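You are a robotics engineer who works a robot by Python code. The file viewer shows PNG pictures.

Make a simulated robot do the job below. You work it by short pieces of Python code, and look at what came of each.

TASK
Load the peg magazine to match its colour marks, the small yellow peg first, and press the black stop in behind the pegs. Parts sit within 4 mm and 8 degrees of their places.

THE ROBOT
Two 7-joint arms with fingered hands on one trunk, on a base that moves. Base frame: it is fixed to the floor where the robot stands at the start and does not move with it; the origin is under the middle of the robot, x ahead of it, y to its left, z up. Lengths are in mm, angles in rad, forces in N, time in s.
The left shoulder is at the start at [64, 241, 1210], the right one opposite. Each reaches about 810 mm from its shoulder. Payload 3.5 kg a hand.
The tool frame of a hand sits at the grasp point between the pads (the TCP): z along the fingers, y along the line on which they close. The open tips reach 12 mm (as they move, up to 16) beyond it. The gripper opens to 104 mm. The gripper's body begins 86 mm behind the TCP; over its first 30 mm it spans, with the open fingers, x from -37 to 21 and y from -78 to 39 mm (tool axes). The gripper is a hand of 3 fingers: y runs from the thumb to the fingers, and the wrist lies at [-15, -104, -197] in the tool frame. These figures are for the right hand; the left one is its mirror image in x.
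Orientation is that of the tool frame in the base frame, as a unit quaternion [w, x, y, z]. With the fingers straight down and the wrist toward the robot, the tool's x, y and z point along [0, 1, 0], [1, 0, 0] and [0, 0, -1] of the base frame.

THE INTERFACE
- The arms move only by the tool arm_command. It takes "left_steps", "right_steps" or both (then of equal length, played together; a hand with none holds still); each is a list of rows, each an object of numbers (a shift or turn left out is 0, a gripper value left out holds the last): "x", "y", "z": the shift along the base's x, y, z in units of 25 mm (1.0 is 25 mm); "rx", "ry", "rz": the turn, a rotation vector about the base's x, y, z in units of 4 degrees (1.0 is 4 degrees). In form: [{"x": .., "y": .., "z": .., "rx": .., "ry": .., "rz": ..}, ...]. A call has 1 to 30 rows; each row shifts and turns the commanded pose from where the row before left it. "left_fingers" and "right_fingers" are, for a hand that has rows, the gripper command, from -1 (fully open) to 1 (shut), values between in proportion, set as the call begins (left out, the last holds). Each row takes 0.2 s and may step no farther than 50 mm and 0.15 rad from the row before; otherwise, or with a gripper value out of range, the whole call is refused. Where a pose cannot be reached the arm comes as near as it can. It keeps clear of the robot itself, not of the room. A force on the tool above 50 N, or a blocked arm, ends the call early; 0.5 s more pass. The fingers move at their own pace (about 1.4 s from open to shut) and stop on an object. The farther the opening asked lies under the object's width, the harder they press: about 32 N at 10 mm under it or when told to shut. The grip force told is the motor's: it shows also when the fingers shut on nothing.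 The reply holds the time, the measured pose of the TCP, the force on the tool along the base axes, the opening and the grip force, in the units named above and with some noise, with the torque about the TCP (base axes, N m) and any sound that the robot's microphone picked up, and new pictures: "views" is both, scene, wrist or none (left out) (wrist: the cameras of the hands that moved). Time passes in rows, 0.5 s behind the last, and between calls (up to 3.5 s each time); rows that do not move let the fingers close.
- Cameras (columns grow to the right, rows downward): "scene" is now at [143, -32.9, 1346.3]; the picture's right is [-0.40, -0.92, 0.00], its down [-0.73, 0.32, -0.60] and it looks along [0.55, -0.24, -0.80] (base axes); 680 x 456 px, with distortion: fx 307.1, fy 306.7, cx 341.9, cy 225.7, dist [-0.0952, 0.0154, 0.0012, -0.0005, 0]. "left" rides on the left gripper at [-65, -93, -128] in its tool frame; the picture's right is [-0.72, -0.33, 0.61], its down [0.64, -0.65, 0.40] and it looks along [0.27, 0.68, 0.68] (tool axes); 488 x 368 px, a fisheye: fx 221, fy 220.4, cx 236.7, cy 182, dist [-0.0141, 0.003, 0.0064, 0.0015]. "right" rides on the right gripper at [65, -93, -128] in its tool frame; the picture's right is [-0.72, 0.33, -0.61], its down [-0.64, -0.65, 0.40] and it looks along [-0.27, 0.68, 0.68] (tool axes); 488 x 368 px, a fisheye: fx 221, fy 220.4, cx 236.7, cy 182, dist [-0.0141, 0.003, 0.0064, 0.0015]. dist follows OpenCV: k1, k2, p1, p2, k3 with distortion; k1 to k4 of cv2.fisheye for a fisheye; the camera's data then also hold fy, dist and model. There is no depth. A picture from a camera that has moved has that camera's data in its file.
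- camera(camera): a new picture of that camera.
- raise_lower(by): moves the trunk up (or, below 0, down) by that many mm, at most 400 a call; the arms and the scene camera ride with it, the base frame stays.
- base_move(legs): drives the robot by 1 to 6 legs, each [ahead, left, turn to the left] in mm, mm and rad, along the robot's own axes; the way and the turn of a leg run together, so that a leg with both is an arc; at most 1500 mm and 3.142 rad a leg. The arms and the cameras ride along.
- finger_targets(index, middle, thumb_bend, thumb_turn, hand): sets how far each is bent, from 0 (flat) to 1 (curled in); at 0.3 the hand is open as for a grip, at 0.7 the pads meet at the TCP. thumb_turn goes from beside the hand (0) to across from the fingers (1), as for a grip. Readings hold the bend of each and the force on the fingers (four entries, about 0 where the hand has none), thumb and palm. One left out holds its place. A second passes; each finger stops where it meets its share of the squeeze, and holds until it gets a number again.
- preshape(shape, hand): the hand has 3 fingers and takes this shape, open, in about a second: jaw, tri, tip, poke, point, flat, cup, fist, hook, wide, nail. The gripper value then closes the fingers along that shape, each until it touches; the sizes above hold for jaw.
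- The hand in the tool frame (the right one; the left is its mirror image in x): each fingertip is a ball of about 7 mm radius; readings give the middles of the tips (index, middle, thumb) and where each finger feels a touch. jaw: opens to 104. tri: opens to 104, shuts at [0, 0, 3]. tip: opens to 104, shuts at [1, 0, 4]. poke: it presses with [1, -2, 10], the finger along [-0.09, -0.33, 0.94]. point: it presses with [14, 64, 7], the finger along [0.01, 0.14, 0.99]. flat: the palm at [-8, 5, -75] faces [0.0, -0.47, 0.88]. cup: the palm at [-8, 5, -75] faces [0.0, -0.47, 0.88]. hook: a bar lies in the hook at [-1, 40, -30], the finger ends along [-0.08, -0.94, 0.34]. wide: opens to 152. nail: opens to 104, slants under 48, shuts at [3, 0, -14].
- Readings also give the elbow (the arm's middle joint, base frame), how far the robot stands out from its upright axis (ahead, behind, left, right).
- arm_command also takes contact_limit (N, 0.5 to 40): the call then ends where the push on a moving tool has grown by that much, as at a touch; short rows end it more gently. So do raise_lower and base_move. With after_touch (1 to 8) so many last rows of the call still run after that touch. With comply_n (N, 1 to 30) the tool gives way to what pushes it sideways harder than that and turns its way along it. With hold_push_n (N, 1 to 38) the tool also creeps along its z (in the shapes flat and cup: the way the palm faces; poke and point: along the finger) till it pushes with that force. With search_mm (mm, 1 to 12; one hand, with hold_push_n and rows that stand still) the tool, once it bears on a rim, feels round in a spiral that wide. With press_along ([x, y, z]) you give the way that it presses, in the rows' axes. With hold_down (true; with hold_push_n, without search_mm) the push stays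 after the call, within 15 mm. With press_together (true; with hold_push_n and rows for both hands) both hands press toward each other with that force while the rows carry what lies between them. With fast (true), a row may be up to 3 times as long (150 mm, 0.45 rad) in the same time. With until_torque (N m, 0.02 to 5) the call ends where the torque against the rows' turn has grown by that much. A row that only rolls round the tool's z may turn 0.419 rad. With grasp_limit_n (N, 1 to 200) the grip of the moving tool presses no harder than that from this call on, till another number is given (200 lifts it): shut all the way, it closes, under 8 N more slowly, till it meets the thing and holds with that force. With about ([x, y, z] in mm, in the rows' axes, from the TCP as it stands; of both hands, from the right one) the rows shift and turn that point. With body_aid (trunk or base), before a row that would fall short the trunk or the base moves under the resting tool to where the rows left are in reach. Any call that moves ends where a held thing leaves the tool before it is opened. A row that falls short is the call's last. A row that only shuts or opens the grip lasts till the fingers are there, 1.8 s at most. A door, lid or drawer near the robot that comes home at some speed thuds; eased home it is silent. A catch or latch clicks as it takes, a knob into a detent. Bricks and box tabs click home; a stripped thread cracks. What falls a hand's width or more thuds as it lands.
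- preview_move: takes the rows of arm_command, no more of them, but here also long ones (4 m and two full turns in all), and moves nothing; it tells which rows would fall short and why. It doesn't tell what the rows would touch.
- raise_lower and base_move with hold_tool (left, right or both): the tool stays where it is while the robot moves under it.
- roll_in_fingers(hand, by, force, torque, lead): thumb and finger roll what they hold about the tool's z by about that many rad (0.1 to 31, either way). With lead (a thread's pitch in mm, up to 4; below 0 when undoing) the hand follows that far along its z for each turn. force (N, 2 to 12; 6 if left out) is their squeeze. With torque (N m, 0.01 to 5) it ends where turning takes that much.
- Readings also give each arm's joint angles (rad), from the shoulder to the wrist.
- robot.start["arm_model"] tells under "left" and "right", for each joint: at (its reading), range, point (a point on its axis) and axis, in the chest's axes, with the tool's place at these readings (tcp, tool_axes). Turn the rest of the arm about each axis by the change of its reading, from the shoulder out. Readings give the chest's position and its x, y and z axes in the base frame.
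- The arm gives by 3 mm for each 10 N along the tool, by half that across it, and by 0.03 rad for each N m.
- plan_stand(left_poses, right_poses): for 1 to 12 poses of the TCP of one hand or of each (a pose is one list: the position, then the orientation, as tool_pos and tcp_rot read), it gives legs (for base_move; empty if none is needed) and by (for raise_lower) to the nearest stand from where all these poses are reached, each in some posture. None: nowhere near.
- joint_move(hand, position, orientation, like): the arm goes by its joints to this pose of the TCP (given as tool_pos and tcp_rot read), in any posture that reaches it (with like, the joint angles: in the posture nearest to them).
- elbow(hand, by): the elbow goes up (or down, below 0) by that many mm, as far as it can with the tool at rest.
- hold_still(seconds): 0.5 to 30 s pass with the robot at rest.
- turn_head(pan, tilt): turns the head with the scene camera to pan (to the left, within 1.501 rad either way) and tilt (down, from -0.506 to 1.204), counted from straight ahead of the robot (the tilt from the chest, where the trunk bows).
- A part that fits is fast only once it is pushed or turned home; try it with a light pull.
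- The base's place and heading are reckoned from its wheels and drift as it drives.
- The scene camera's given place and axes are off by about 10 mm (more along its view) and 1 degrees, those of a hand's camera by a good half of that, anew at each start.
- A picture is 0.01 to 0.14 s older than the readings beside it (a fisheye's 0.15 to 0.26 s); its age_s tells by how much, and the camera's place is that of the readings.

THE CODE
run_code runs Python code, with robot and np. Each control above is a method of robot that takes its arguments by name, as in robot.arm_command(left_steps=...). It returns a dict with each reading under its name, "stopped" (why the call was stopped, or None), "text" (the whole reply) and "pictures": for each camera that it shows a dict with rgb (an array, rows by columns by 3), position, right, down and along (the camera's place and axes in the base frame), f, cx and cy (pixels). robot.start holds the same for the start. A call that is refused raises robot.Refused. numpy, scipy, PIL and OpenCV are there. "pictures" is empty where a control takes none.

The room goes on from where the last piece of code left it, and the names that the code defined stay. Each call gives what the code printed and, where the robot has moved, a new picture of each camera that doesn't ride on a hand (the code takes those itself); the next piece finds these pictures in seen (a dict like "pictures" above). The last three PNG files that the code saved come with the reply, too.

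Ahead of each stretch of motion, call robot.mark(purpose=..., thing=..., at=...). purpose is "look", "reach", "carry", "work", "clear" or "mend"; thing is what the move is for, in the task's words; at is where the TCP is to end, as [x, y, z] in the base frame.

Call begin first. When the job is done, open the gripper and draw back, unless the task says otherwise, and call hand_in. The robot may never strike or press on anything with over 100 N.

Request:
begin()

```text
The code runs in /workdir/runs/start0.
t: 0.0
left_tool_pos: [506.3, -13.4, 1148.8]
left_tcp_rot: [0.0, 0.707, 0.707, 0.0]
left_contact_force: [-0.2, 0.6, 0.1]
left_ft_torque: [-0.01, 0.01, -0.03]
left_grip_width: 103.8
left_grip_force: 0.1
left_shape: jaw
left_bend: [0.3, 0.3, 0.3, 0.97]
left_finger forces: [0.0, 0.1, 0.0, 0.0, 0.1, 0.0]
left_fingertips: [[-6.2, 58.7, 2.8], [10.9, 58.7, 4.2], [0.7, -59.2, 1.8]]
left_joint angles: [1.59, 0.059, -0.986, 1.653, 0.775, -2.011, 1.171]
left_elbow: [366.6, 231.4, 1199.4]
right_tool_pos: [360.9, -358.2, 1040.3]
right_tcp_rot: [-0.001, 0.706, 0.708, 0.0]
right_contact_force: [0.4, 0.1, -0.6]
right_ft_torque: [0.02, -0.04, -0.02]
right_grip_width: 103.4
right_grip_force: 0.0
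right_shape: jaw
right_bend: [0.3, 0.3, 0.3, 0.97]
right_finger forces: [0.0, 0.0, 0.0, 0.0, 0.0, 0.0]
right_fingertips: [[5.8, 58.4, 2.9], [-10.2, 59.2, 4.2], [0.6, -58.8, 2.2]]
right_joint angles: [-0.176, 1.203, 0.616, 2.51, 1.159, -1.538, 0.681]
right_elbow: [61.3, -526.2, 1111.5]
trunk travel left (down, up): [-306.0, 448.0]
robot x, y, heading: [-0.6, 4.2, 0.0]
stands out: [582.0, 240.0, 308.0, 603.0]
chest position: [43.3, -0.1, 1213.9]
chest axes: [[0.9925, 0.0, -0.1223], [0.0, 1.0, 0.0], [0.1223, 0.0, 0.9925]]
head pan, tilt: [-0.408, 0.929]
at 0 s; pictures: scene
```

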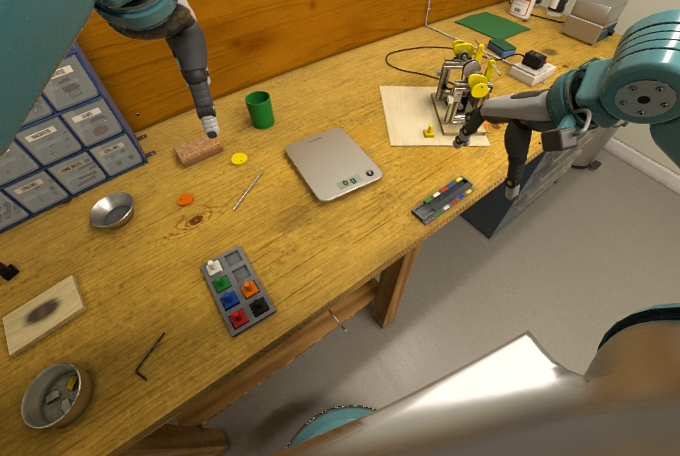

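```python
from PIL import Image
import cv2, os
print(robot.start.keys())
print(robot.start['arm_model'])
def save(p,name,box=None,s=1):
    im=Image.fromarray(np.asarray(p['rgb']).astype(np.uint8))
    if box: im=im.crop(box)
    im=im.resize((int(im.width*s),int(im.height*s)),Image.LANCZOS); im.save(name)
r=robot.camera(camera='scene'); S0=r['pictures']['scene']; print({k:v for k,v in S0.items() if k!='rgb'})
r=robot.camera(camera='left'); L0=r['pictures']['left']; print({k:v for k,v in L0.items() if k!='rgb'})
r=robot.camera(camera='right'); R0=r['pictures']['right']; print({k:v for k,v in R0.items() if k!='rgb'})
save(S0,'s.png',s=2.5);save(L0,'l.png',s=2);save(R0,'r.png',s=2)
```

```text
dict_keys(['stopped', 'text', 't', 'left_tool_pos', 'left_tcp_rot', 'left_contact_force', 'left_ft_torque', 'left_grip_width', 'left_grip_force', 'left_shape', 'left_bend', 'left_finger forces', 'left_fingertips', 'left_joint angles', 'left_elbow', 'right_tool_pos', 'right_tcp_rot', 'right_contact_force', 'right_ft_torque', 'right_grip_width', 'right_grip_force', 'right_shape', 'right_bend', 'right_finger forces', 'right_fingertips', 'right_joint angles', 'right_elbow', 'trunk travel left (down, up)', 'robot x, y, heading', 'stands out', 'chest position', 'chest axes', 'head pan, tilt', 'pictures', 'arm_model'])
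{'left': {'at': [1.59034, 0.05917, -0.98524, 1.65213, 0.77423, -2.0101, 1.17199], 'range': [[-1.15192, 2.96706], [-0.40143, 2.56563], [-2.56563, 2.56563], [0.03491, 2.51327], [-2.86234, 2.86234], [-2.00713, 2.00713], [-3.00197, 3.00197]], 'point': [[20.0, 173.5, 0.0], [20.0, 240.5, 0.0], [110.3, 245.9, 1.8], [322.1, 234.4, 21.8], [347.0, 159.9, 72.6], [338.9, 2.0, 176.8], [377.1, 2.0, 137.2]], 'axis': [[0.0, -1.0, 0.0], [-0.0195, 0.0, 0.9998], [-0.9981, -0.0591, -0.0195], [0.049, -0.5517, -0.8326], [0.0427, 0.834, -0.5501], [-0.6627, -0.3884, -0.6403], [-0.6949, 0.0, 0.7191]], 'slides': [False, False, False, False, False, False, False], 'tcp': [466.7, -13.1, -6.2], 'tool_axes': [[0.0, 1.0, 0.0], [0.9925, 0.0, 0.1222], [0.1222, 0.0, -0.9925]]}, 'right': {'at': [-0.1761, 1.20236, 0.61662, 2.50996, 1.15977, -1.53833, 0.67998], 'range': [[-1.15192, 2.96706], [-0.40143, 2.56563], [-2.56563, 2.56563], [0.03491, 2.51327], [-2.86234, 2.86234], [-2.00713, 2.00713], [-3.00197, 3.00197]], 'point': [[20.0, -173.5, 0.0], [20.0, -240.5, 0.0], [14.3, -324.9, -32.1], [26.8, -527.9, -95.8], [98.3, -492.4, -46.9], [208.3, -373.1, 50.7], [246.4, -373.0, 11.0]], 'axis': [[0.0, -1.0, 0.0], [-0.9845, 0.0, 0.1751], [-0.0631, -0.9329, -0.3547], [-0.436, -0.2939, 0.8506], [0.5809, 0.6299, 0.5155], [0.4558, -0.7765, 0.4352], [0.6928, 0.0026, -0.7211]], 'slides': [False, False, False, False, False, False, False], 'tcp': [335.4, -357.5, -132.7], 'tool_axes': [[-0.0031, 1.0, 0.0006], [0.9928, 0.003, 0.1194], [0.1194, 0.001, -0.9928]]}}
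{'position': array([ 143. ,  -32.9, 1346.3]), 'right': array([-0.3967, -0.918 ,  0.    ]), 'down': array([-0.7348,  0.3175, -0.5994]), 'along': array([ 0.5502, -0.2377, -0.8005]), 'f': 307.1, 'cx': 341.9, 'cy': 225.7, 'fy': 306.7, 'dist': array([-0.0952,  0.0154,  0.0012, -0.0005,  0.    ]), 'model': 'radial', 'age_s': 0.048}
{'position': array([ 414. ,  -78.1, 1278.3]), 'right': array([-0.3259, -0.7197, -0.6131]), 'down': array([-0.6533,  0.6402, -0.4042]), 'along': array([ 0.6834,  0.2689, -0.6787]), 'f': 221.0, 'cx': 236.7, 'cy': 182.0, 'fy': 220.4, 'dist': array([-0.0141,  0.003 ,  0.0064,  0.0015]), 'model': 'fisheye', 'age_s': 0.234}
{'position': array([ 268.3, -294.8, 1168.8]), 'right': array([ 0.329 , -0.7186,  0.6128]), 'down': array([-0.6523, -0.6421, -0.4029]), 'along': array([ 0.6829, -0.2671, -0.6799]), 'f': 221.0, 'cx': 236.7, 'cy': 182.0, 'fy': 220.4, 'dist': array([-0.0141,  0.003 ,  0.0064,  0.0015]), 'model': 'fisheye', 'age_s': 0.187}
at 0 s; pictures: s.png, l.png, r.png
```

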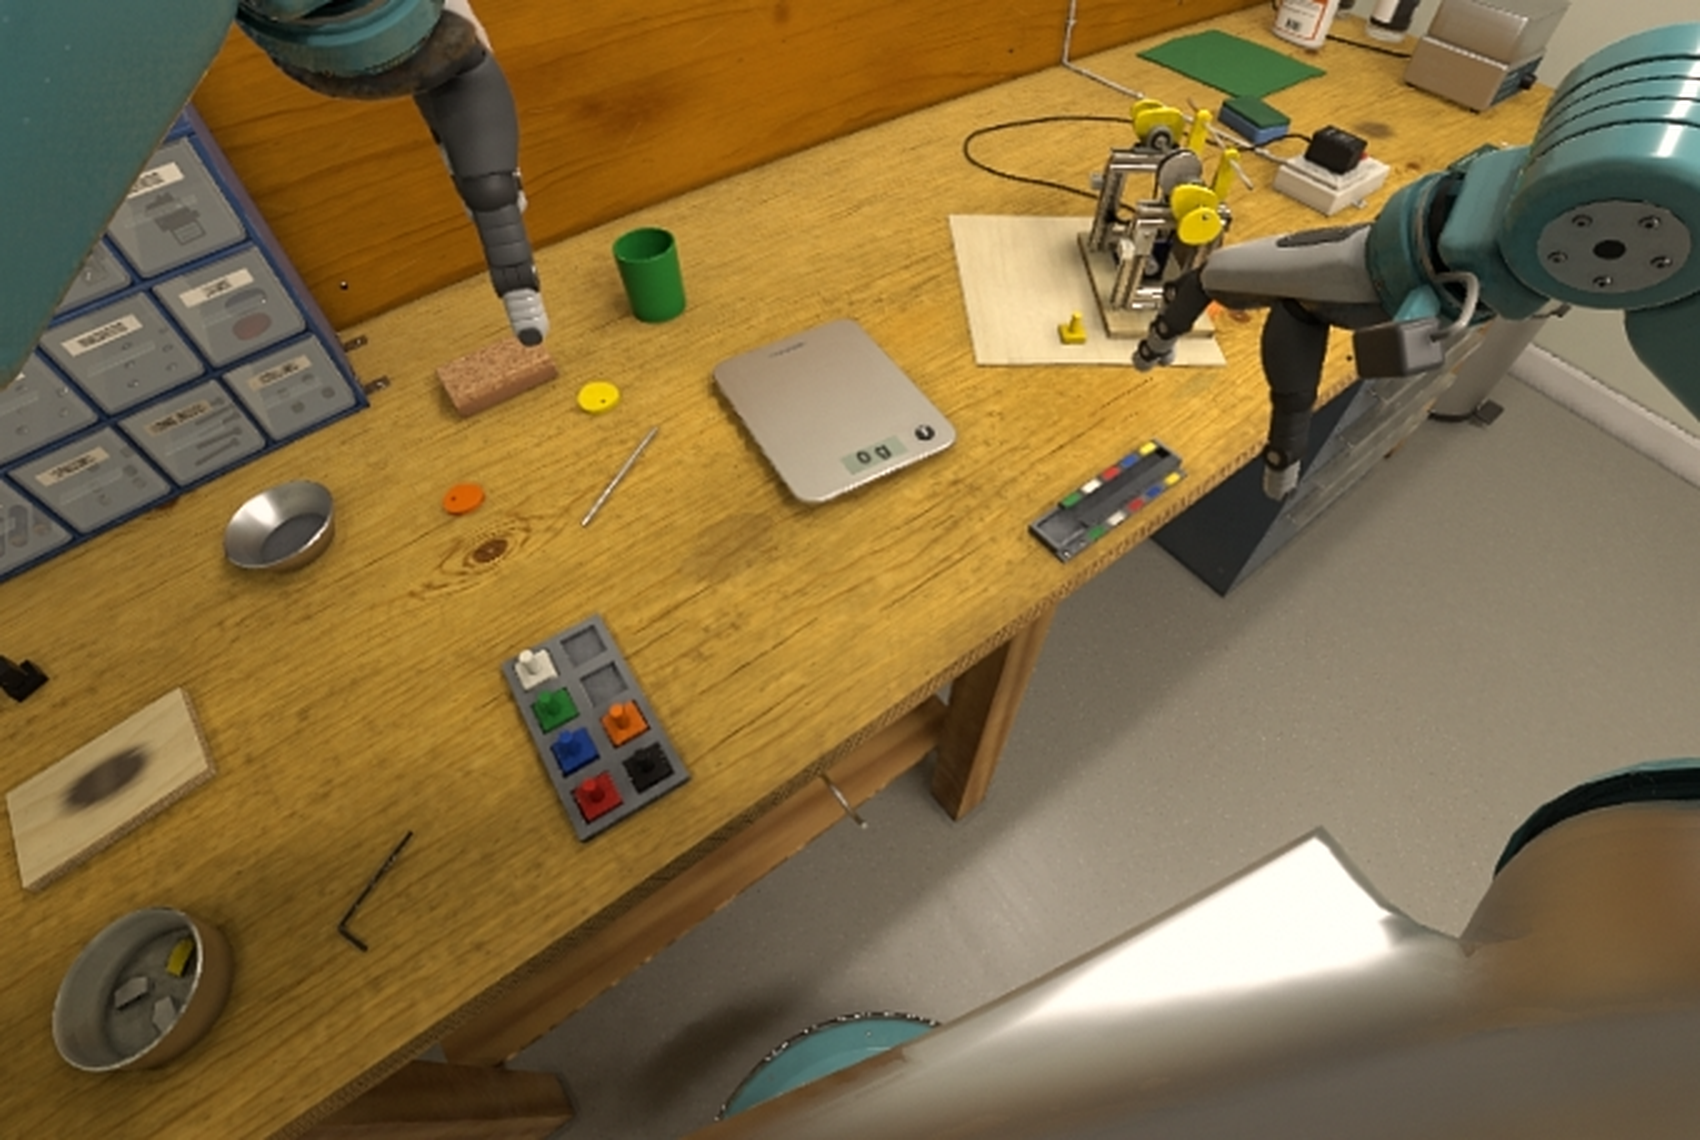

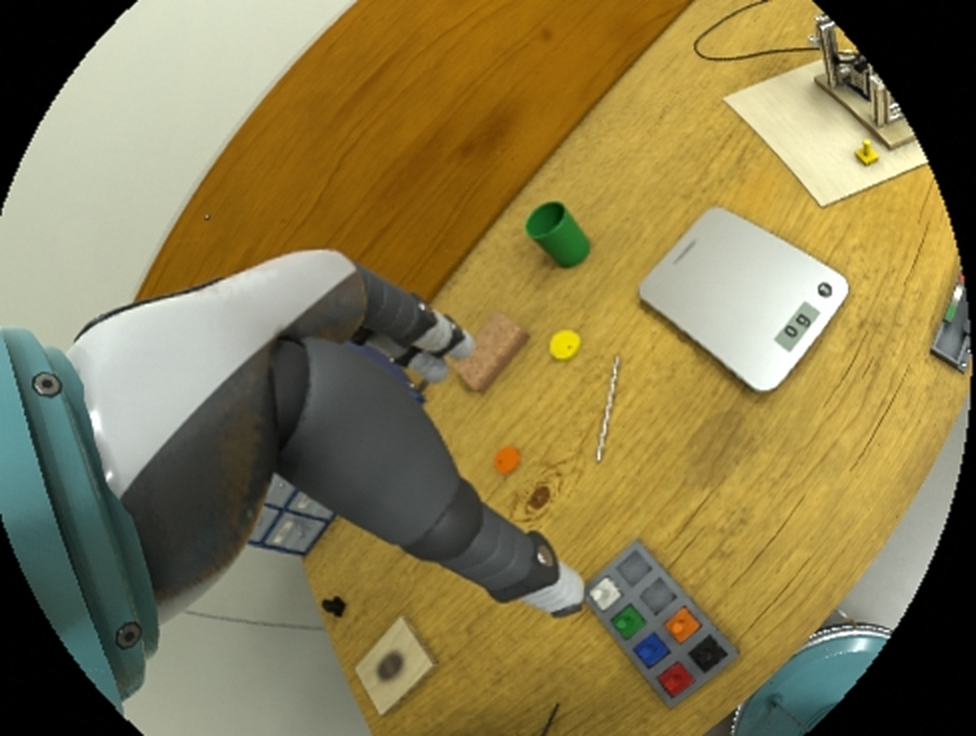

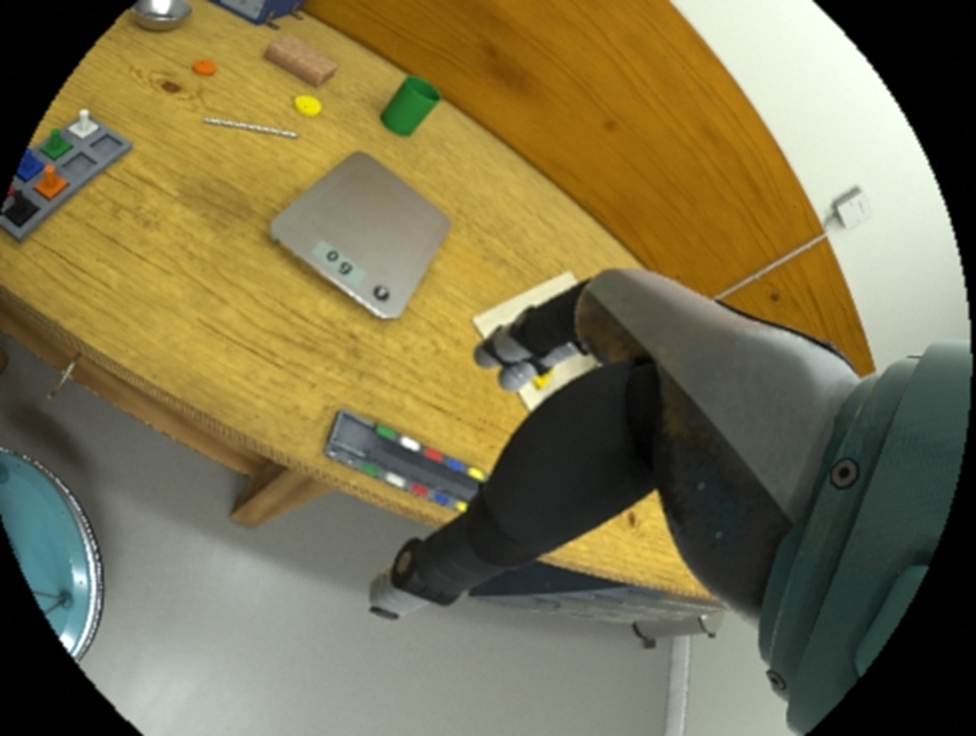

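```python
def avg(cam,n=6):
    ps=[robot.camera(camera=cam)['pictures'][cam] for _ in range(n)]
    p=dict(ps[-1]); p['rgb']=np.mean([np.asarray(q['rgb']).astype(float) for q in ps],0)
    return p
S0=avg('scene');R0=avg('right');L0=avg('left')
save(S0,'a.png',(400,165,490,235),12)
save(S0,'b.png',(190,235,290,345),9)
save(R0,'c.png',(150,190,260,270),10)
```

```text
at 0 s; pictures: a.png, b.png, c.png
```

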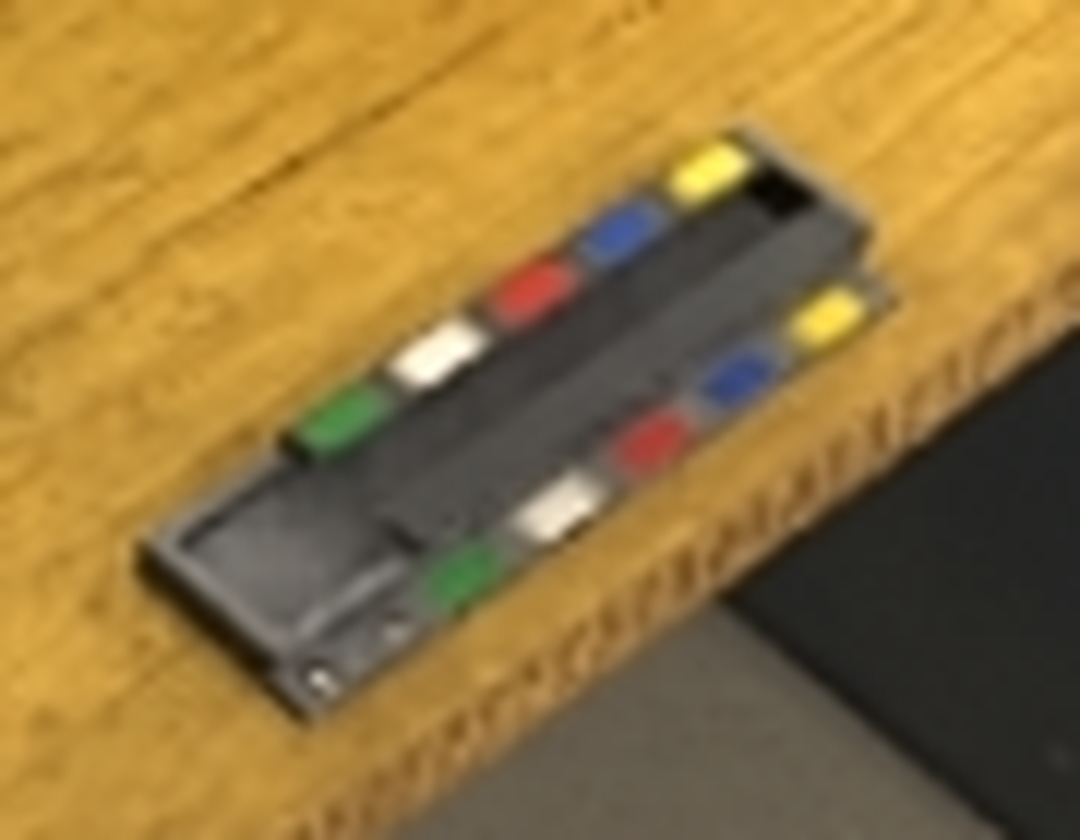

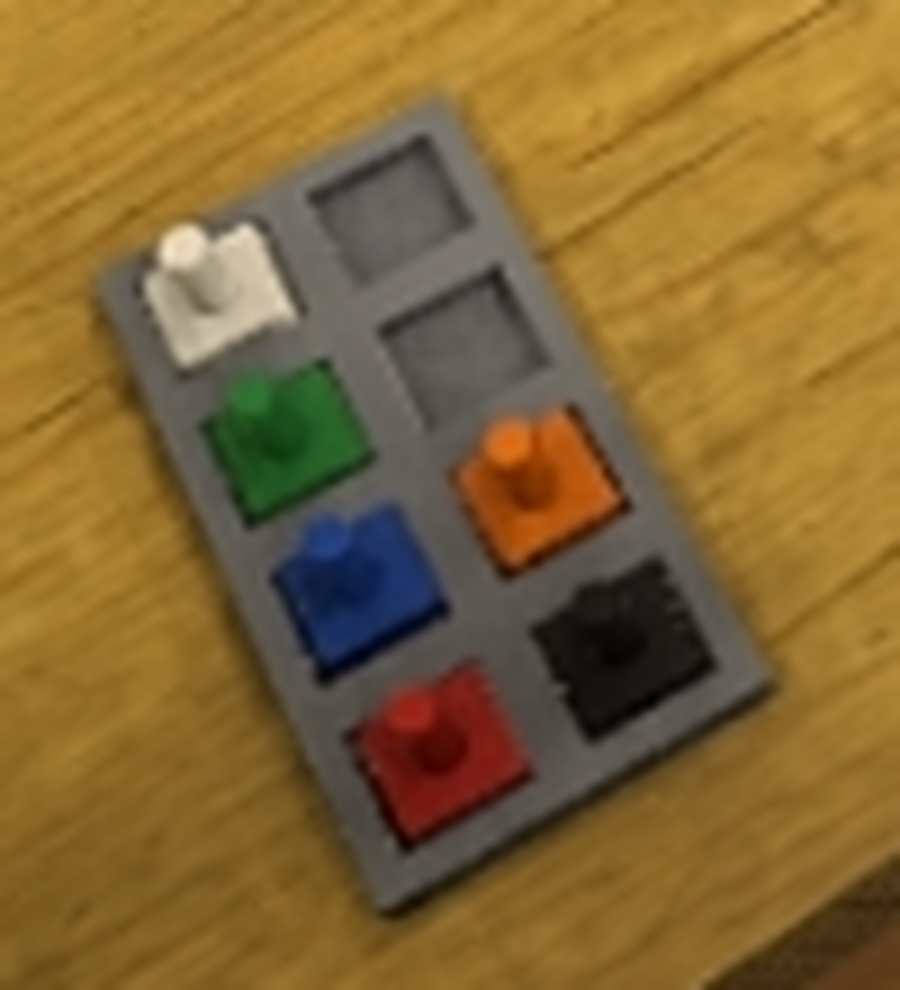

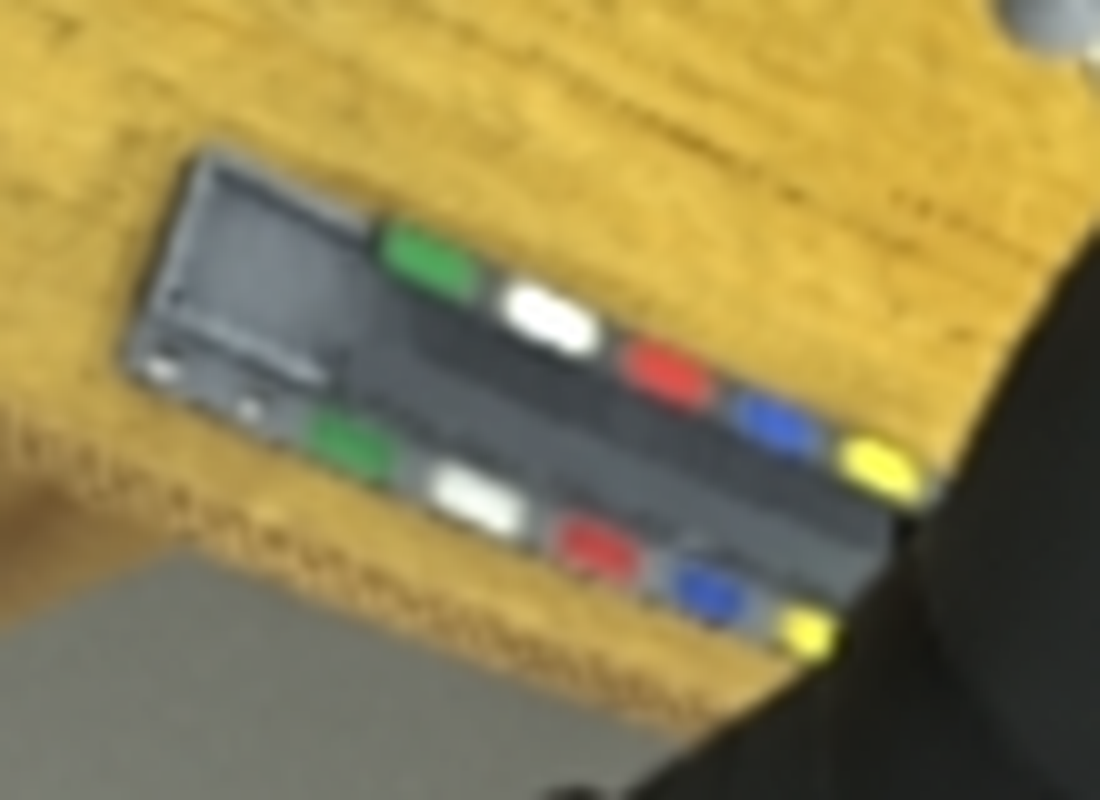

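```python
from scipy.spatial.transform import Rotation as Rot
def ray(p,u,v):
    K=np.array([[p['f'],0,p['cx']],[0,p['fy'],p['cy']],[0,0,1.]])
    pt=np.array([[[u,v]]],float)
    if p['model']=='fisheye':
        x=(u-p['cx'])/p['f'];y=(v-p['cy'])/p['fy'];td=np.hypot(x,y);t=td;k=p['dist']
        for _ in range(20): t=td/(1+k[0]*t**2+k[1]*t**4+k[2]*t**6+k[3]*t**8)
        d=np.array([np.sin(t)*x/max(td,1e-9),np.sin(t)*y/max(td,1e-9),np.cos(t)])
    else:
        n=cv2.undistortPointsIter(pt,K,np.array(p['dist']),None,None,(3,50,1e-9))[0,0]; d=np.array([n[0],n[1],1.])
    d=d[0]*np.array(p['right'])+d[1]*np.array(p['down'])+d[2]*np.array(p['along'])
    return np.array(p['position'],float),d/np.linalg.norm(d)
def proj(p,X):
    X=np.atleast_2d(X).astype(float)-p['position']
    c=np.stack([X@p['right'],X@p['down'],X@p['along']],1);k=p['dist']
    if p['model']=='fisheye':
        r=np.hypot(c[:,0],c[:,1]);t=np.arctan2(r,c[:,2]);td=t*(1+k[0]*t**2+k[1]*t**4+k[2]*t**6+k[3]*t**8)
        x=td*c[:,0]/np.maximum(r,1e-9);y=td*c[:,1]/np.maximum(r,1e-9)
    else:
        a=c[:,0]/c[:,2];b=c[:,1]/c[:,2];r2=a*a+b*b;f=1+k[0]*r2+k[1]*r2**2+k[4]*r2**3
        x=a*f+2*k[2]*a*b+k[3]*(r2+2*a*a);y=b*f+k[2]*(r2+2*b*b)+2*k[3]*a*b
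    return np.stack([x*p['f']+p['cx'],y*p['fy']+p['cy']],1)
def onz(p,u,v,z):
    o,d=ray(p,u,v);return o+d*(z-o[2])/d[2]
def tri(obs):
    A=np.zeros((3,3));b=np.zeros(3);rs=[ray(*o) for o in obs]
    for o,d in rs:
        M=np.eye(3)-np.outer(d,d);A+=M;b+=M@o
    X=np.linalg.solve(A,b)
    return X.round(1),[round(float(np.linalg.norm(np.cross(X-o,d))),1) for o,d in rs]
np.set_printoptions(suppress=True,precision=3)
def c2(u,v,s=2): return (u+.5)/s-.5,(v+.5)/s-.5
print('ydisc',tri([(S0,*c2(599,397,2.5)),(L0,*c2(565,345)),(R0,*c2(308,105))]))
print('odisc',tri([(S0,*c2(464,498,2.5)),(L0,*c2(507,460)),(R0,*c2(204,67))]))
print('knot',tri([(S0,*c2(489,550,2.5)),(L0,*c2(539,497)),(R0,*c2(171,87))]))
print('button',tri([(S0,*c2(925,433,2.5)),(L0,*c2(825,290)),(R0,*c2(381,293))]))
print('green mark',tri([(S0,400+345/12-.5,165+420/12-.5),(R0,150+42.8-.5,190+26-.5)]))
print('yellow mark',tri([(S0,400+710/12-.5,165+172/12-.5),(R0,150+88-.5,190+46.8-.5)]))
print('ypeg',tri([(S0,*c2(1073,335,2.5)),(L0,*c2(866,157))]))
print('black',tri([(S0,*c2(20,680,2.5)),(L0,*c2(334,607))]))
save(S0,'a.png',(400,100,470,155),14)
save(S0,'b.png',(0,245,50,295),14)
save(L0,'c.png',(145,285,190,325),16)
```

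```text
ydisc (array([783.1, -29.2, 831. ]), [9.6, 3.5, 6.9])
odisc (array([699.8, 114.8, 829.9]), [8.9, 3.7, 7.1])
knot (array([633.5, 101.1, 824.3]), [8.6, 3.5, 6.7])
button (array([ 585.6, -296.3,  851.5]), [9.3, 2.1, 7.6])
green mark (array([ 459.2, -372.4,  860.7]), [7.4, 7.4])
yellow mark (array([ 474.4, -459.1,  874.2]), [8.0, 8.0])
ypeg (array([ 656.7, -495.1,  861.7]), [6.0, 6.0])
black (array([638.1, 474.4, 859.9]), [2.3, 2.3])
at 0 s; pictures: a.png, b.png, c.png
```

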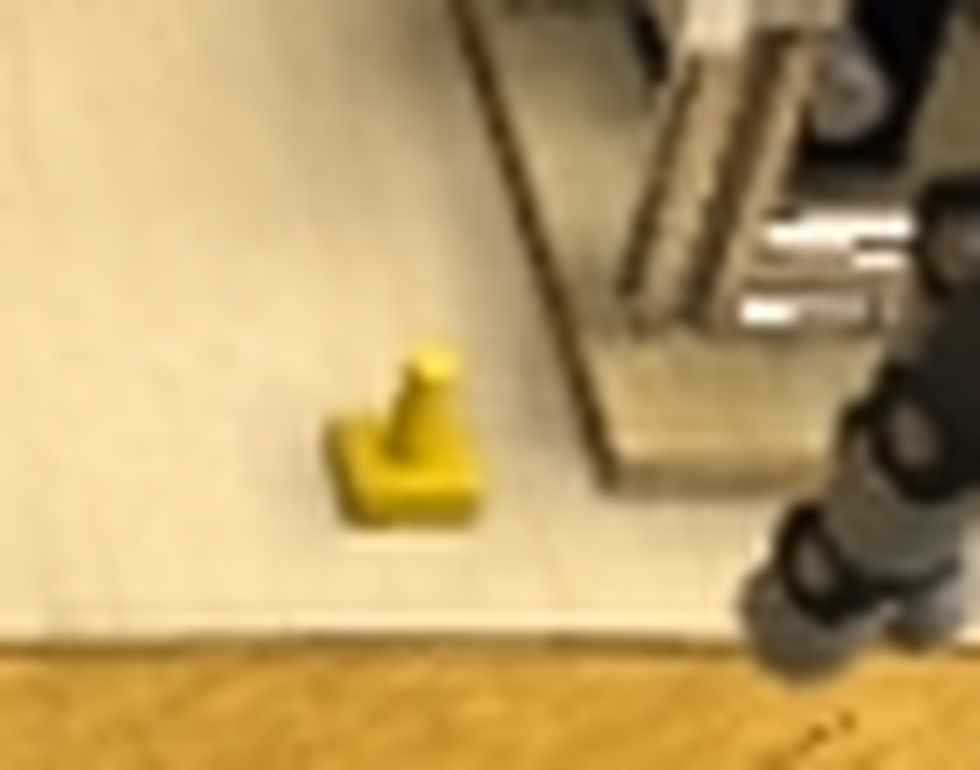

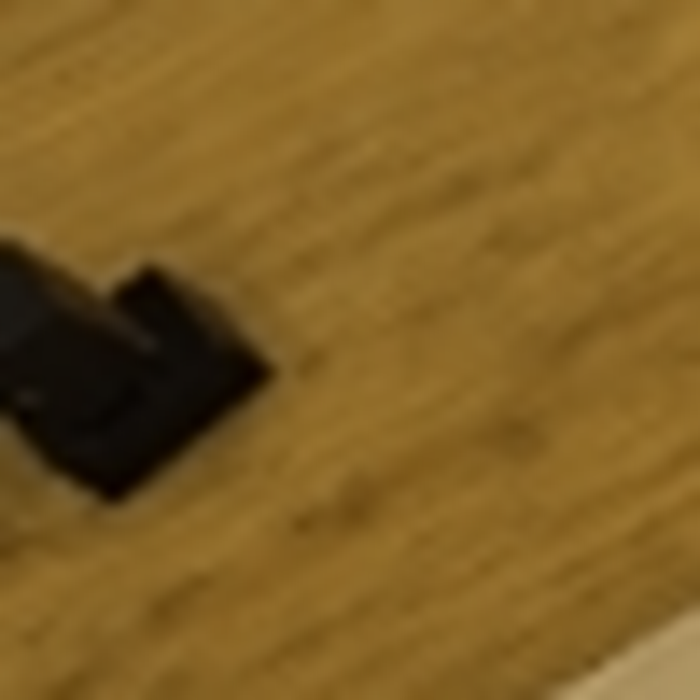

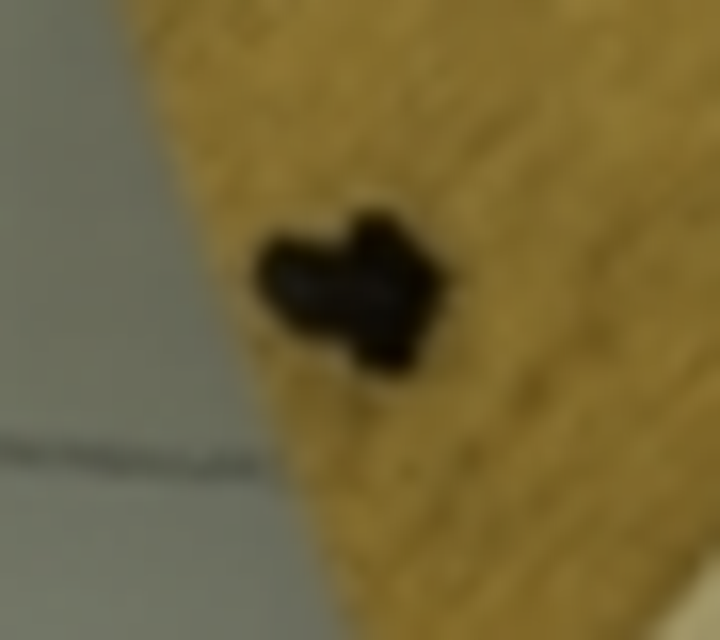

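```python
robot.mark(purpose='look',thing='black stop',at=[506,-13,1149])
r=robot.turn_head(pan=0.25,tilt=0.8); print(r['text'])
S1=avg('scene'); print({k:v for k,v in S1.items() if k!='rgb'})
save(S1,'s.png',s=2.5)
u,v=proj(S1,[638,474,860])[0]; 
save(S1,'a.png',(int(u-30),int(v-30),int(u+30),int(v+30)),14)
u,v=proj(S1,[450,90,850])[0]; 
save(S1,'b.png',(int(u-50),int(v-55),int(u+50),int(v+55)),9)
```

```text
t: 1.4
left_tool_pos: [506.3, -13.4, 1148.8]
left_tcp_rot: [0.0, 0.707, 0.707, 0.0]
left_contact_force: [-0.3, -0.5, 0.1]
left_ft_torque: [-0.04, 0.0, 0.0]
left_grip_width: 103.8
left_grip_force: 0.0
left_shape: jaw
left_bend: [0.3, 0.3, 0.3, 0.97]
left_finger forces: [0.0, 0.1, 0.0, 0.0, 0.0, 0.0]
left_fingertips: [[-6.2, 58.7, 2.8], [10.9, 58.7, 4.2], [0.7, -59.2, 1.8]]
left_joint angles: [1.59, 0.059, -0.986, 1.653, 0.775, -2.011, 1.173]
left_elbow: [366.6, 231.4, 1199.4]
right_tool_pos: [360.9, -358.2, 1040.3]
right_tcp_rot: [-0.001, 0.706, 0.708, 0.0]
right_contact_force: [0.9, 0.4, 1.6]
right_ft_torque: [0.03, 0.0, -0.02]
right_grip_width: 103.4
right_grip_force: 0.0
right_shape: jaw
right_bend: [0.3, 0.3, 0.3, 0.97]
right_finger forces: [0.1, 0.0, 0.0, 0.0, 0.1, 0.0]
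right_fingertips: [[5.8, 58.4, 2.9], [-10.2, 59.2, 4.2], [0.6, -58.8, 2.2]]
right_joint angles: [-0.176, 1.203, 0.616, 2.51, 1.159, -1.538, 0.681]
right_elbow: [61.3, -526.2, 1111.5]
trunk travel left (down, up): [-306.0, 448.0]
robot x, y, heading: [-0.6, 4.2, 0.0]
stands out: [582.0, 240.0, 308.0, 603.0]
chest position: [43.3, -0.1, 1213.9]
chest axes: [[0.9925, 0.0, -0.1223], [0.0, 1.0, 0.0], [0.1223, 0.0, 0.9925]]
head pan, tilt: [0.248, 0.798]
{'position': array([ 155.3,   22.4, 1357.6]), 'right': array([ 0.245, -0.969,  0.   ]), 'down': array([-0.694, -0.176, -0.698]), 'along': array([ 0.676,  0.171, -0.716]), 'f': 307.1, 'cx': 341.9, 'cy': 225.7, 'fy': 306.7, 'dist': array([-0.095,  0.015,  0.001, -0.001,  0.   ]), 'model': 'radial', 'age_s': 0.021}
at 1 s; pictures: scene, s.png, a.png, b.png
```

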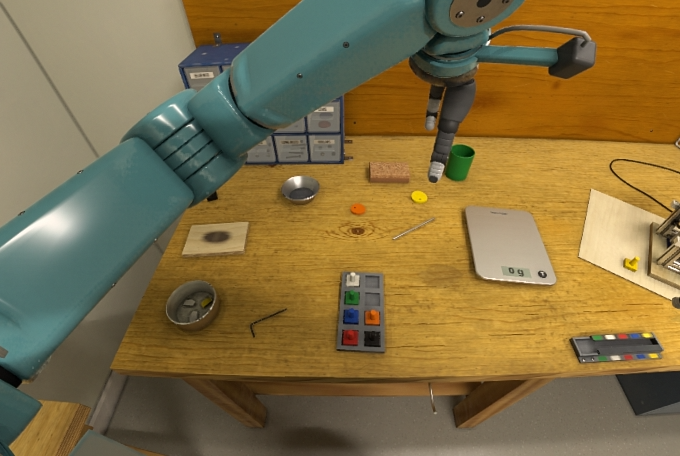

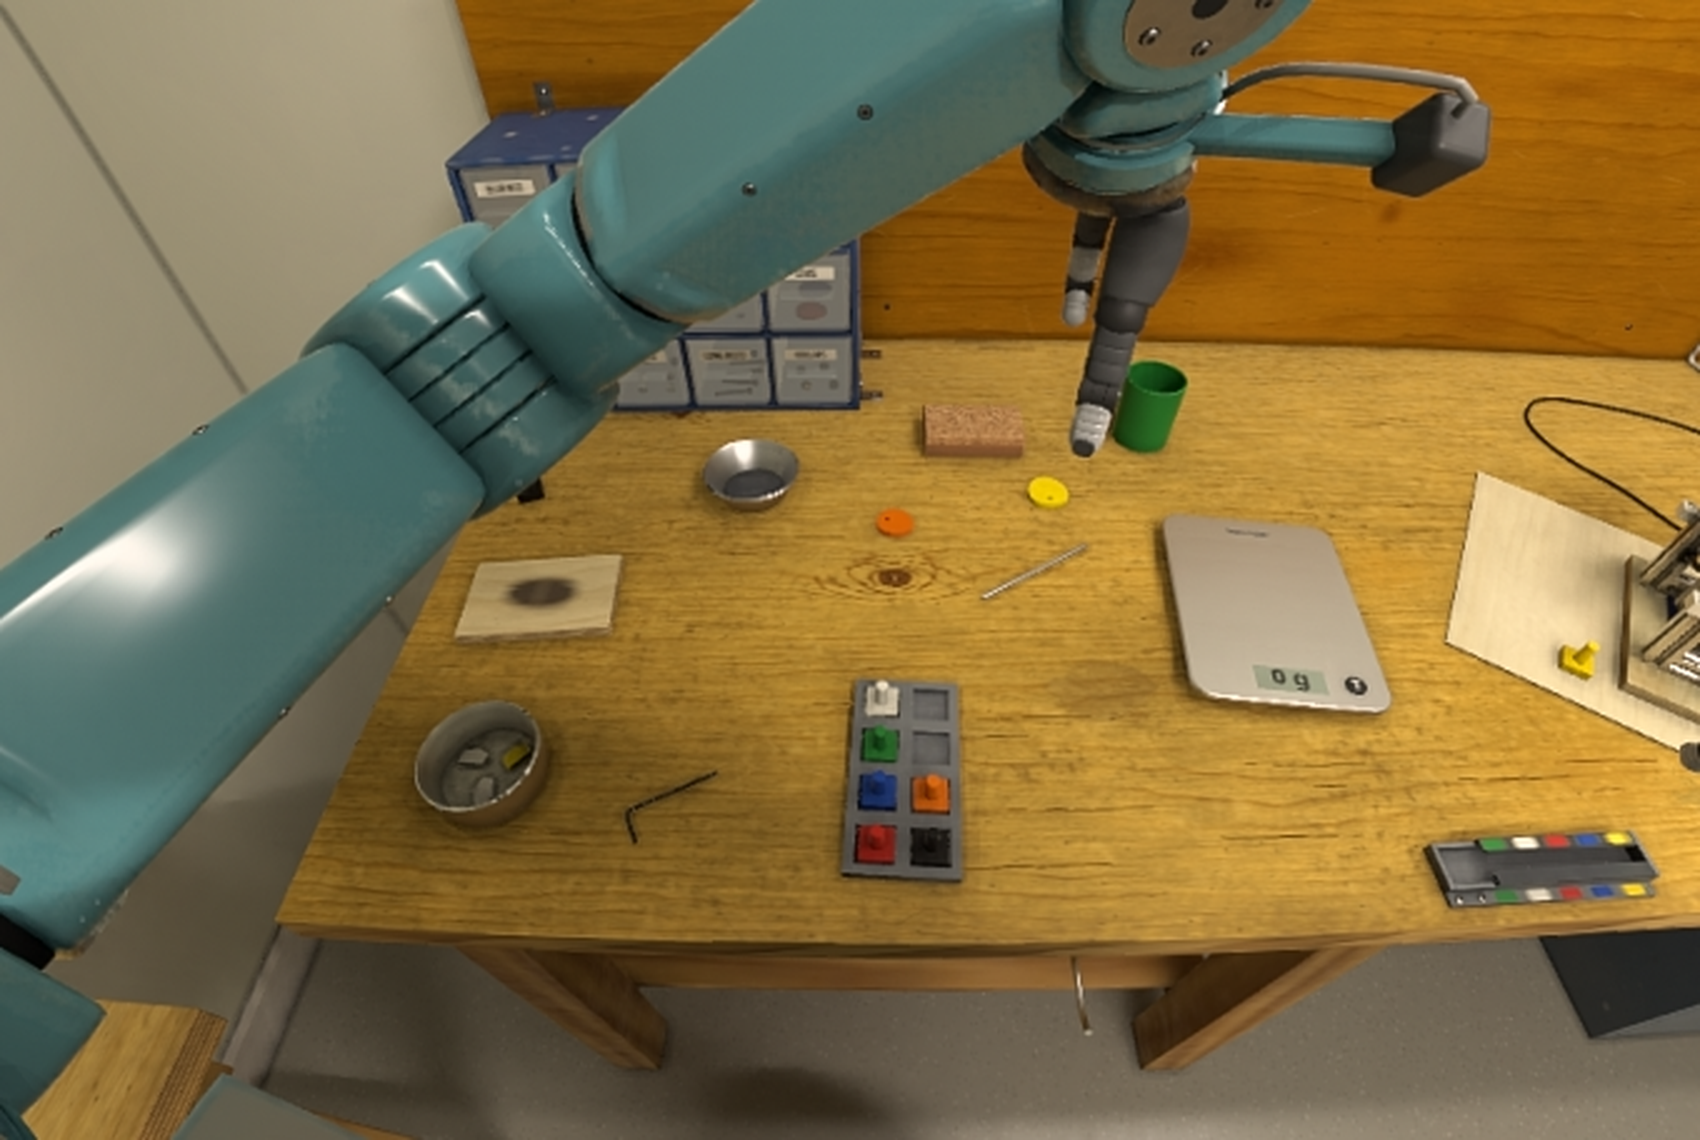

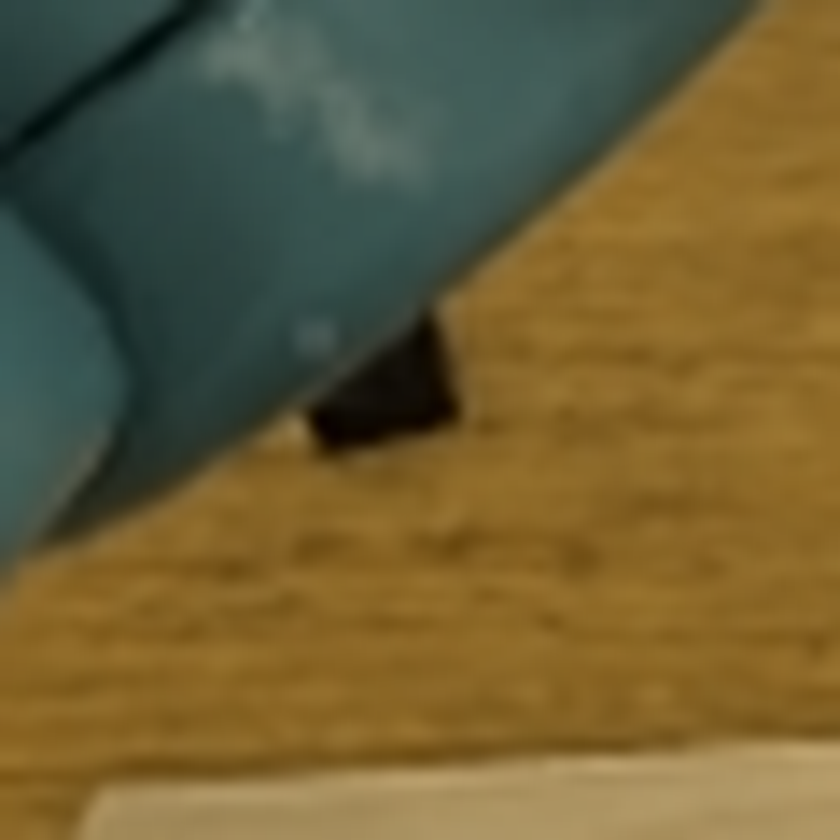

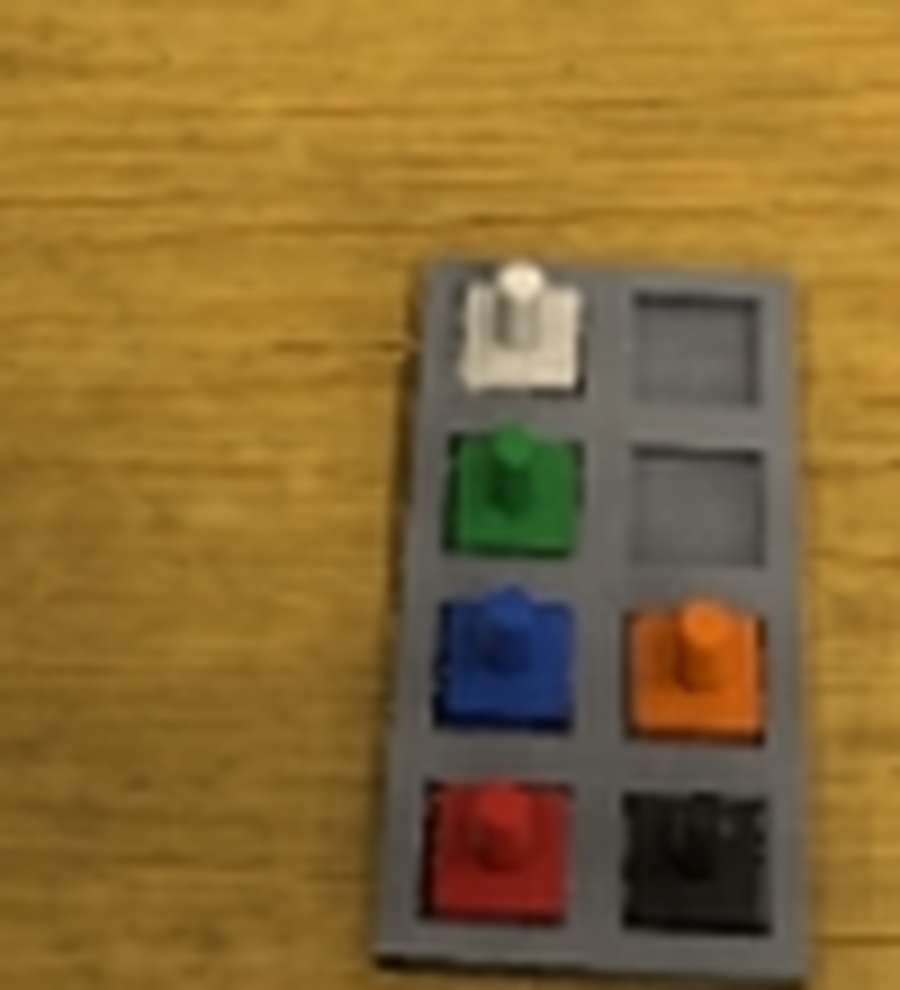

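```python
from scipy.optimize import least_squares
def ortho(p,x0,x1,y0,y1,z,s):
    xs=x1-(np.arange(int((x1-x0)*s))+.5)/s; ys=y1-(np.arange(int((y1-y0)*s))+.5)/s
    X,Y=np.meshgrid(xs,ys,indexing='ij')
    uv=proj(p,np.stack([X.ravel(),Y.ravel(),np.full(X.size,z)],1)).reshape(X.shape+(2,)).astype(np.float32)
    return cv2.remap(np.asarray(p['rgb']).astype(np.float32),uv[...,0],uv[...,1],cv2.INTER_CUBIC,borderValue=0).clip(0,255)
VIEWS={'S0':('scene',S0),'S1':('scene',S1),'L0':('left',L0),'R0':('right',R0)}
CAL={'scene':np.zeros(6),'left':np.zeros(6),'right':np.zeros(6)}
def corr(p,c):
    B=np.stack([p['right'],p['down'],p['along']],1).astype(float)
    U,_,Vt=np.linalg.svd(B);B=U@Vt
    q=dict(p);q['position']=np.array(p['position'])+B@c[:3];B2=B@Rot.from_rotvec(c[3:]).as_matrix()
    q['right'],q['down'],q['along']=B2.T;return q
def V(n): k,p=VIEWS[n];return corr(p,CAL[k])
ims=[ortho(V(n),350,950,-700,550,845,0.6) for n in VIEWS]
Image.fromarray(np.vstack([np.hstack(ims[:2]),np.hstack(ims[2:])]).astype(np.uint8)).save('o.png')
```

```text
at 1 s; pictures: o.png
```

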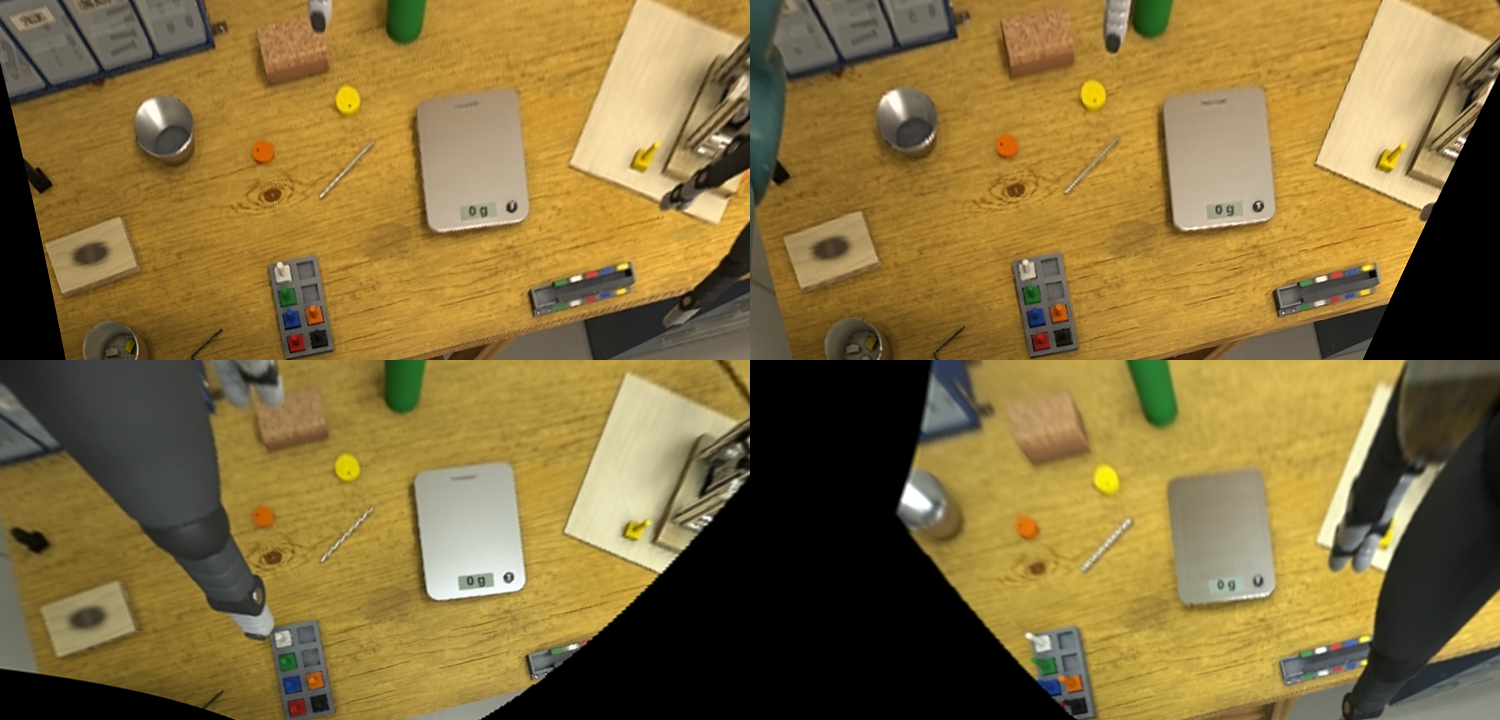

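```python
ZT=845.
def woodmask(im):
    h=cv2.cvtColor(im.clip(0,255).astype(np.uint8),cv2.COLOR_RGB2HSV)
    return ((h[...,0]>=10)&(h[...,0]<=29)&(h[...,1]>105)&(h[...,2]>50)).astype(np.float32)
def hp(im,s1,s2):
    g=np.log(im.mean(2)+10);return cv2.GaussianBlur(g,(0,0),s1)-cv2.GaussianBlur(g,(0,0),s2)
def match(a,b,box=(340,900,-700,500),s=1.,half=24,srch=18,step=30,s1=1.5,s2=7,thr=.6):
    x0,x1,y0,y1=box;pa,pb=V(a),V(b)
    A=ortho(pa,*box,ZT,s);B=ortho(pb,*box,ZT,s);ma,mb=woodmask(A),woodmask(B);A=hp(A,s1,s2);B=hp(B,s1,s2)
    out=[];m=half+srch
    for i in range(m,A.shape[0]-m,step):
        for j in range(m,A.shape[1]-m,step):
            X=np.array([x1-(i+.5)/s,y1-(j+.5)/s,ZT])
            if X[0]-(half+8)/s<350-0.19*(X[1]+50)+10: continue
            if X[0]+half/s>900-0.19*(X[1]+50): continue
            e=half+5
            if ma[i-e:i+e+1,j-e:j+e+1].mean()<.995 or mb[i-e:i+e+1,j-e:j+e+1].mean()<.995: continue
            c=cv2.matchTemplate(B[i-m:i+m+1,j-m:j+m+1],A[i-half:i+half+1,j-half:j+half+1],cv2.TM_CCOEFF_NORMED)
            k,l=np.unravel_index(c.argmax(),c.shape)
            if c[k,l]<thr or min(k,l)==0 or max(k,l)==2*srch: continue
            w=c[k-1:k+2,l-1:l+2]
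            g=np.array([(w[2,1]-w[0,1])/2,(w[1,2]-w[1,0])/2]);hxy=(w[2,2]+w[0,0]-w[0,2]-w[2,0])/4
            H=np.array([[w[2,1]+w[0,1]-2*w[1,1],hxy],[hxy,w[1,2]+w[1,0]-2*w[1,1]]])
            if np.linalg.eigvalsh(H).max()>-2e-3: continue
            d=-np.linalg.solve(H,g)
            if abs(d).max()>1.5: continue
            d=d+[k-srch,l-srch];Y=X-np.array([d[0]/s,d[1]/s,0])
            out.append((a,b,proj(VIEWS_c[a],X)[0],proj(VIEWS_c[b],Y)[0]))
    return out
def rays(p,uv):
    uv=np.atleast_2d(uv).astype(float);k=p['dist']
    x=(uv[:,0]-p['cx'])/p['f'];y=(uv[:,1]-p['cy'])/p['fy']
    if p['model']=='fisheye':
        td=np.hypot(x,y)+1e-12;t=td.copy()
        for _ in range(12): t=td/(1+k[0]*t**2+k[1]*t**4+k[2]*t**6+k[3]*t**8)
        return np.stack([np.sin(t)*x/td,np.sin(t)*y/td,np.cos(t)],1)
    a,b=x.copy(),y.copy()
    for _ in range(30):
        r2=a*a+b*b;f=1+k[0]*r2+k[1]*r2**2+k[4]*r2**3
        a,b=(x-2*k[2]*a*b-k[3]*(r2+2*a*a))/f,(y-k[2]*(r2+2*b*b)-2*k[3]*a*b)/f
    d=np.stack([a,b,np.ones_like(a)],1);return d/np.linalg.norm(d,axis=1)[:,None]
def Bm(p): return np.stack([p['right'],p['down'],p['along']],1)
def hit(p,dc,z):
    d=dc@Bm(p).T;return p['position']+d*((z-p['position'][2])/d[:,2])[:,None]
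VIEWS_c={n:V(n) for n in VIEWS}
M={}
import itertools
for a,b in itertools.combinations(VIEWS,2):
    M[a,b]=match(a,b,srch=22,s1=2,s2=9);print(a,b,len(M[a,b]))
def solve():
    global ZT,VIEWS_c
    D={k:(rays(VIEWS[k[0]][1],np.array([m[2] for m in v])),rays(VIEWS[k[1]][1],np.array([m[3] for m in v]))) for k,v in M.items() if len(v)>2}
    def res(x,det=False):
        C={'scene':x[:6],'left':x[6:12],'right':x[12:18]};P={n:corr(VIEWS[n][1],C[VIEWS[n][0]]) for n in VIEWS};o=[]
        for (a,b),(da,db) in D.items():
            e=(hit(P[a],da,x[18])-hit(P[b],db,x[18]))[:,:2];o.append(e.ravel())
            if det: print(a,b,len(e),np.median(np.linalg.norm(e,axis=1)).round(2))
        o.append(x[:6]/np.array([6,6,10,.012,.012,.012]))
        for k in (6,12): o.append(x[k:k+6]/np.array([3.5,3.5,5,.007,.007,.007]))
        return np.concatenate(o)
    x0=np.concatenate([CAL['scene'],CAL['left'],CAL['right'],[ZT]])
    s=least_squares(res,x0,loss='soft_l1',x_scale=np.array([1,1,1,.002,.002,.002]*3+[1]));x=s.x;res(x,True)
    CAL['scene'],CAL['left'],CAL['right'],ZT=x[:6],x[6:12],x[12:18],x[18];print(CAL,ZT)
    VIEWS_c={n:V(n) for n in VIEWS}
solve()
for a,b in itertools.combinations(VIEWS,2):
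    M[a,b]=match(a,b,srch=6,s1=2,s2=9)
solve()
```

```text
S0 S1 234
S0 L0 175
S0 R0 42
S1 L0 141
S1 R0 16
L0 R0 81
S0 S1 234 0.13
S0 L0 175 0.11
S0 R0 42 0.19
S1 L0 141 0.14
S1 R0 16 0.2
L0 R0 81 0.2
{'scene': array([ -4.061,  37.861, -37.365,  -0.019,  -0.014,   0.004]), 'left': array([  -1.935,  151.585, -157.045,    0.001,    0.001,    0.001]), 'right': array([-100.443,  -88.163, -208.896,   -0.006,   -0.007,   -0.001])} 1141.9808292003606
S0 S1 43 0.52
S0 L0 21 0.33
S0 R0 9 0.26
S1 L0 29 0.36
S1 R0 11 0.45
L0 R0 10 0.13
{'scene': array([ -9.392,  52.553, -55.268,  -0.021,  -0.008,   0.005]), 'left': array([  -2.281,  219.889, -235.058,    0.004,   -0.003,    0.001]), 'right': array([-147.348, -127.33 , -306.327,   -0.005,   -0.005,   -0.001])} 1295.5537801308478
at 1 s; pictures: none, as the robot has not moved
```

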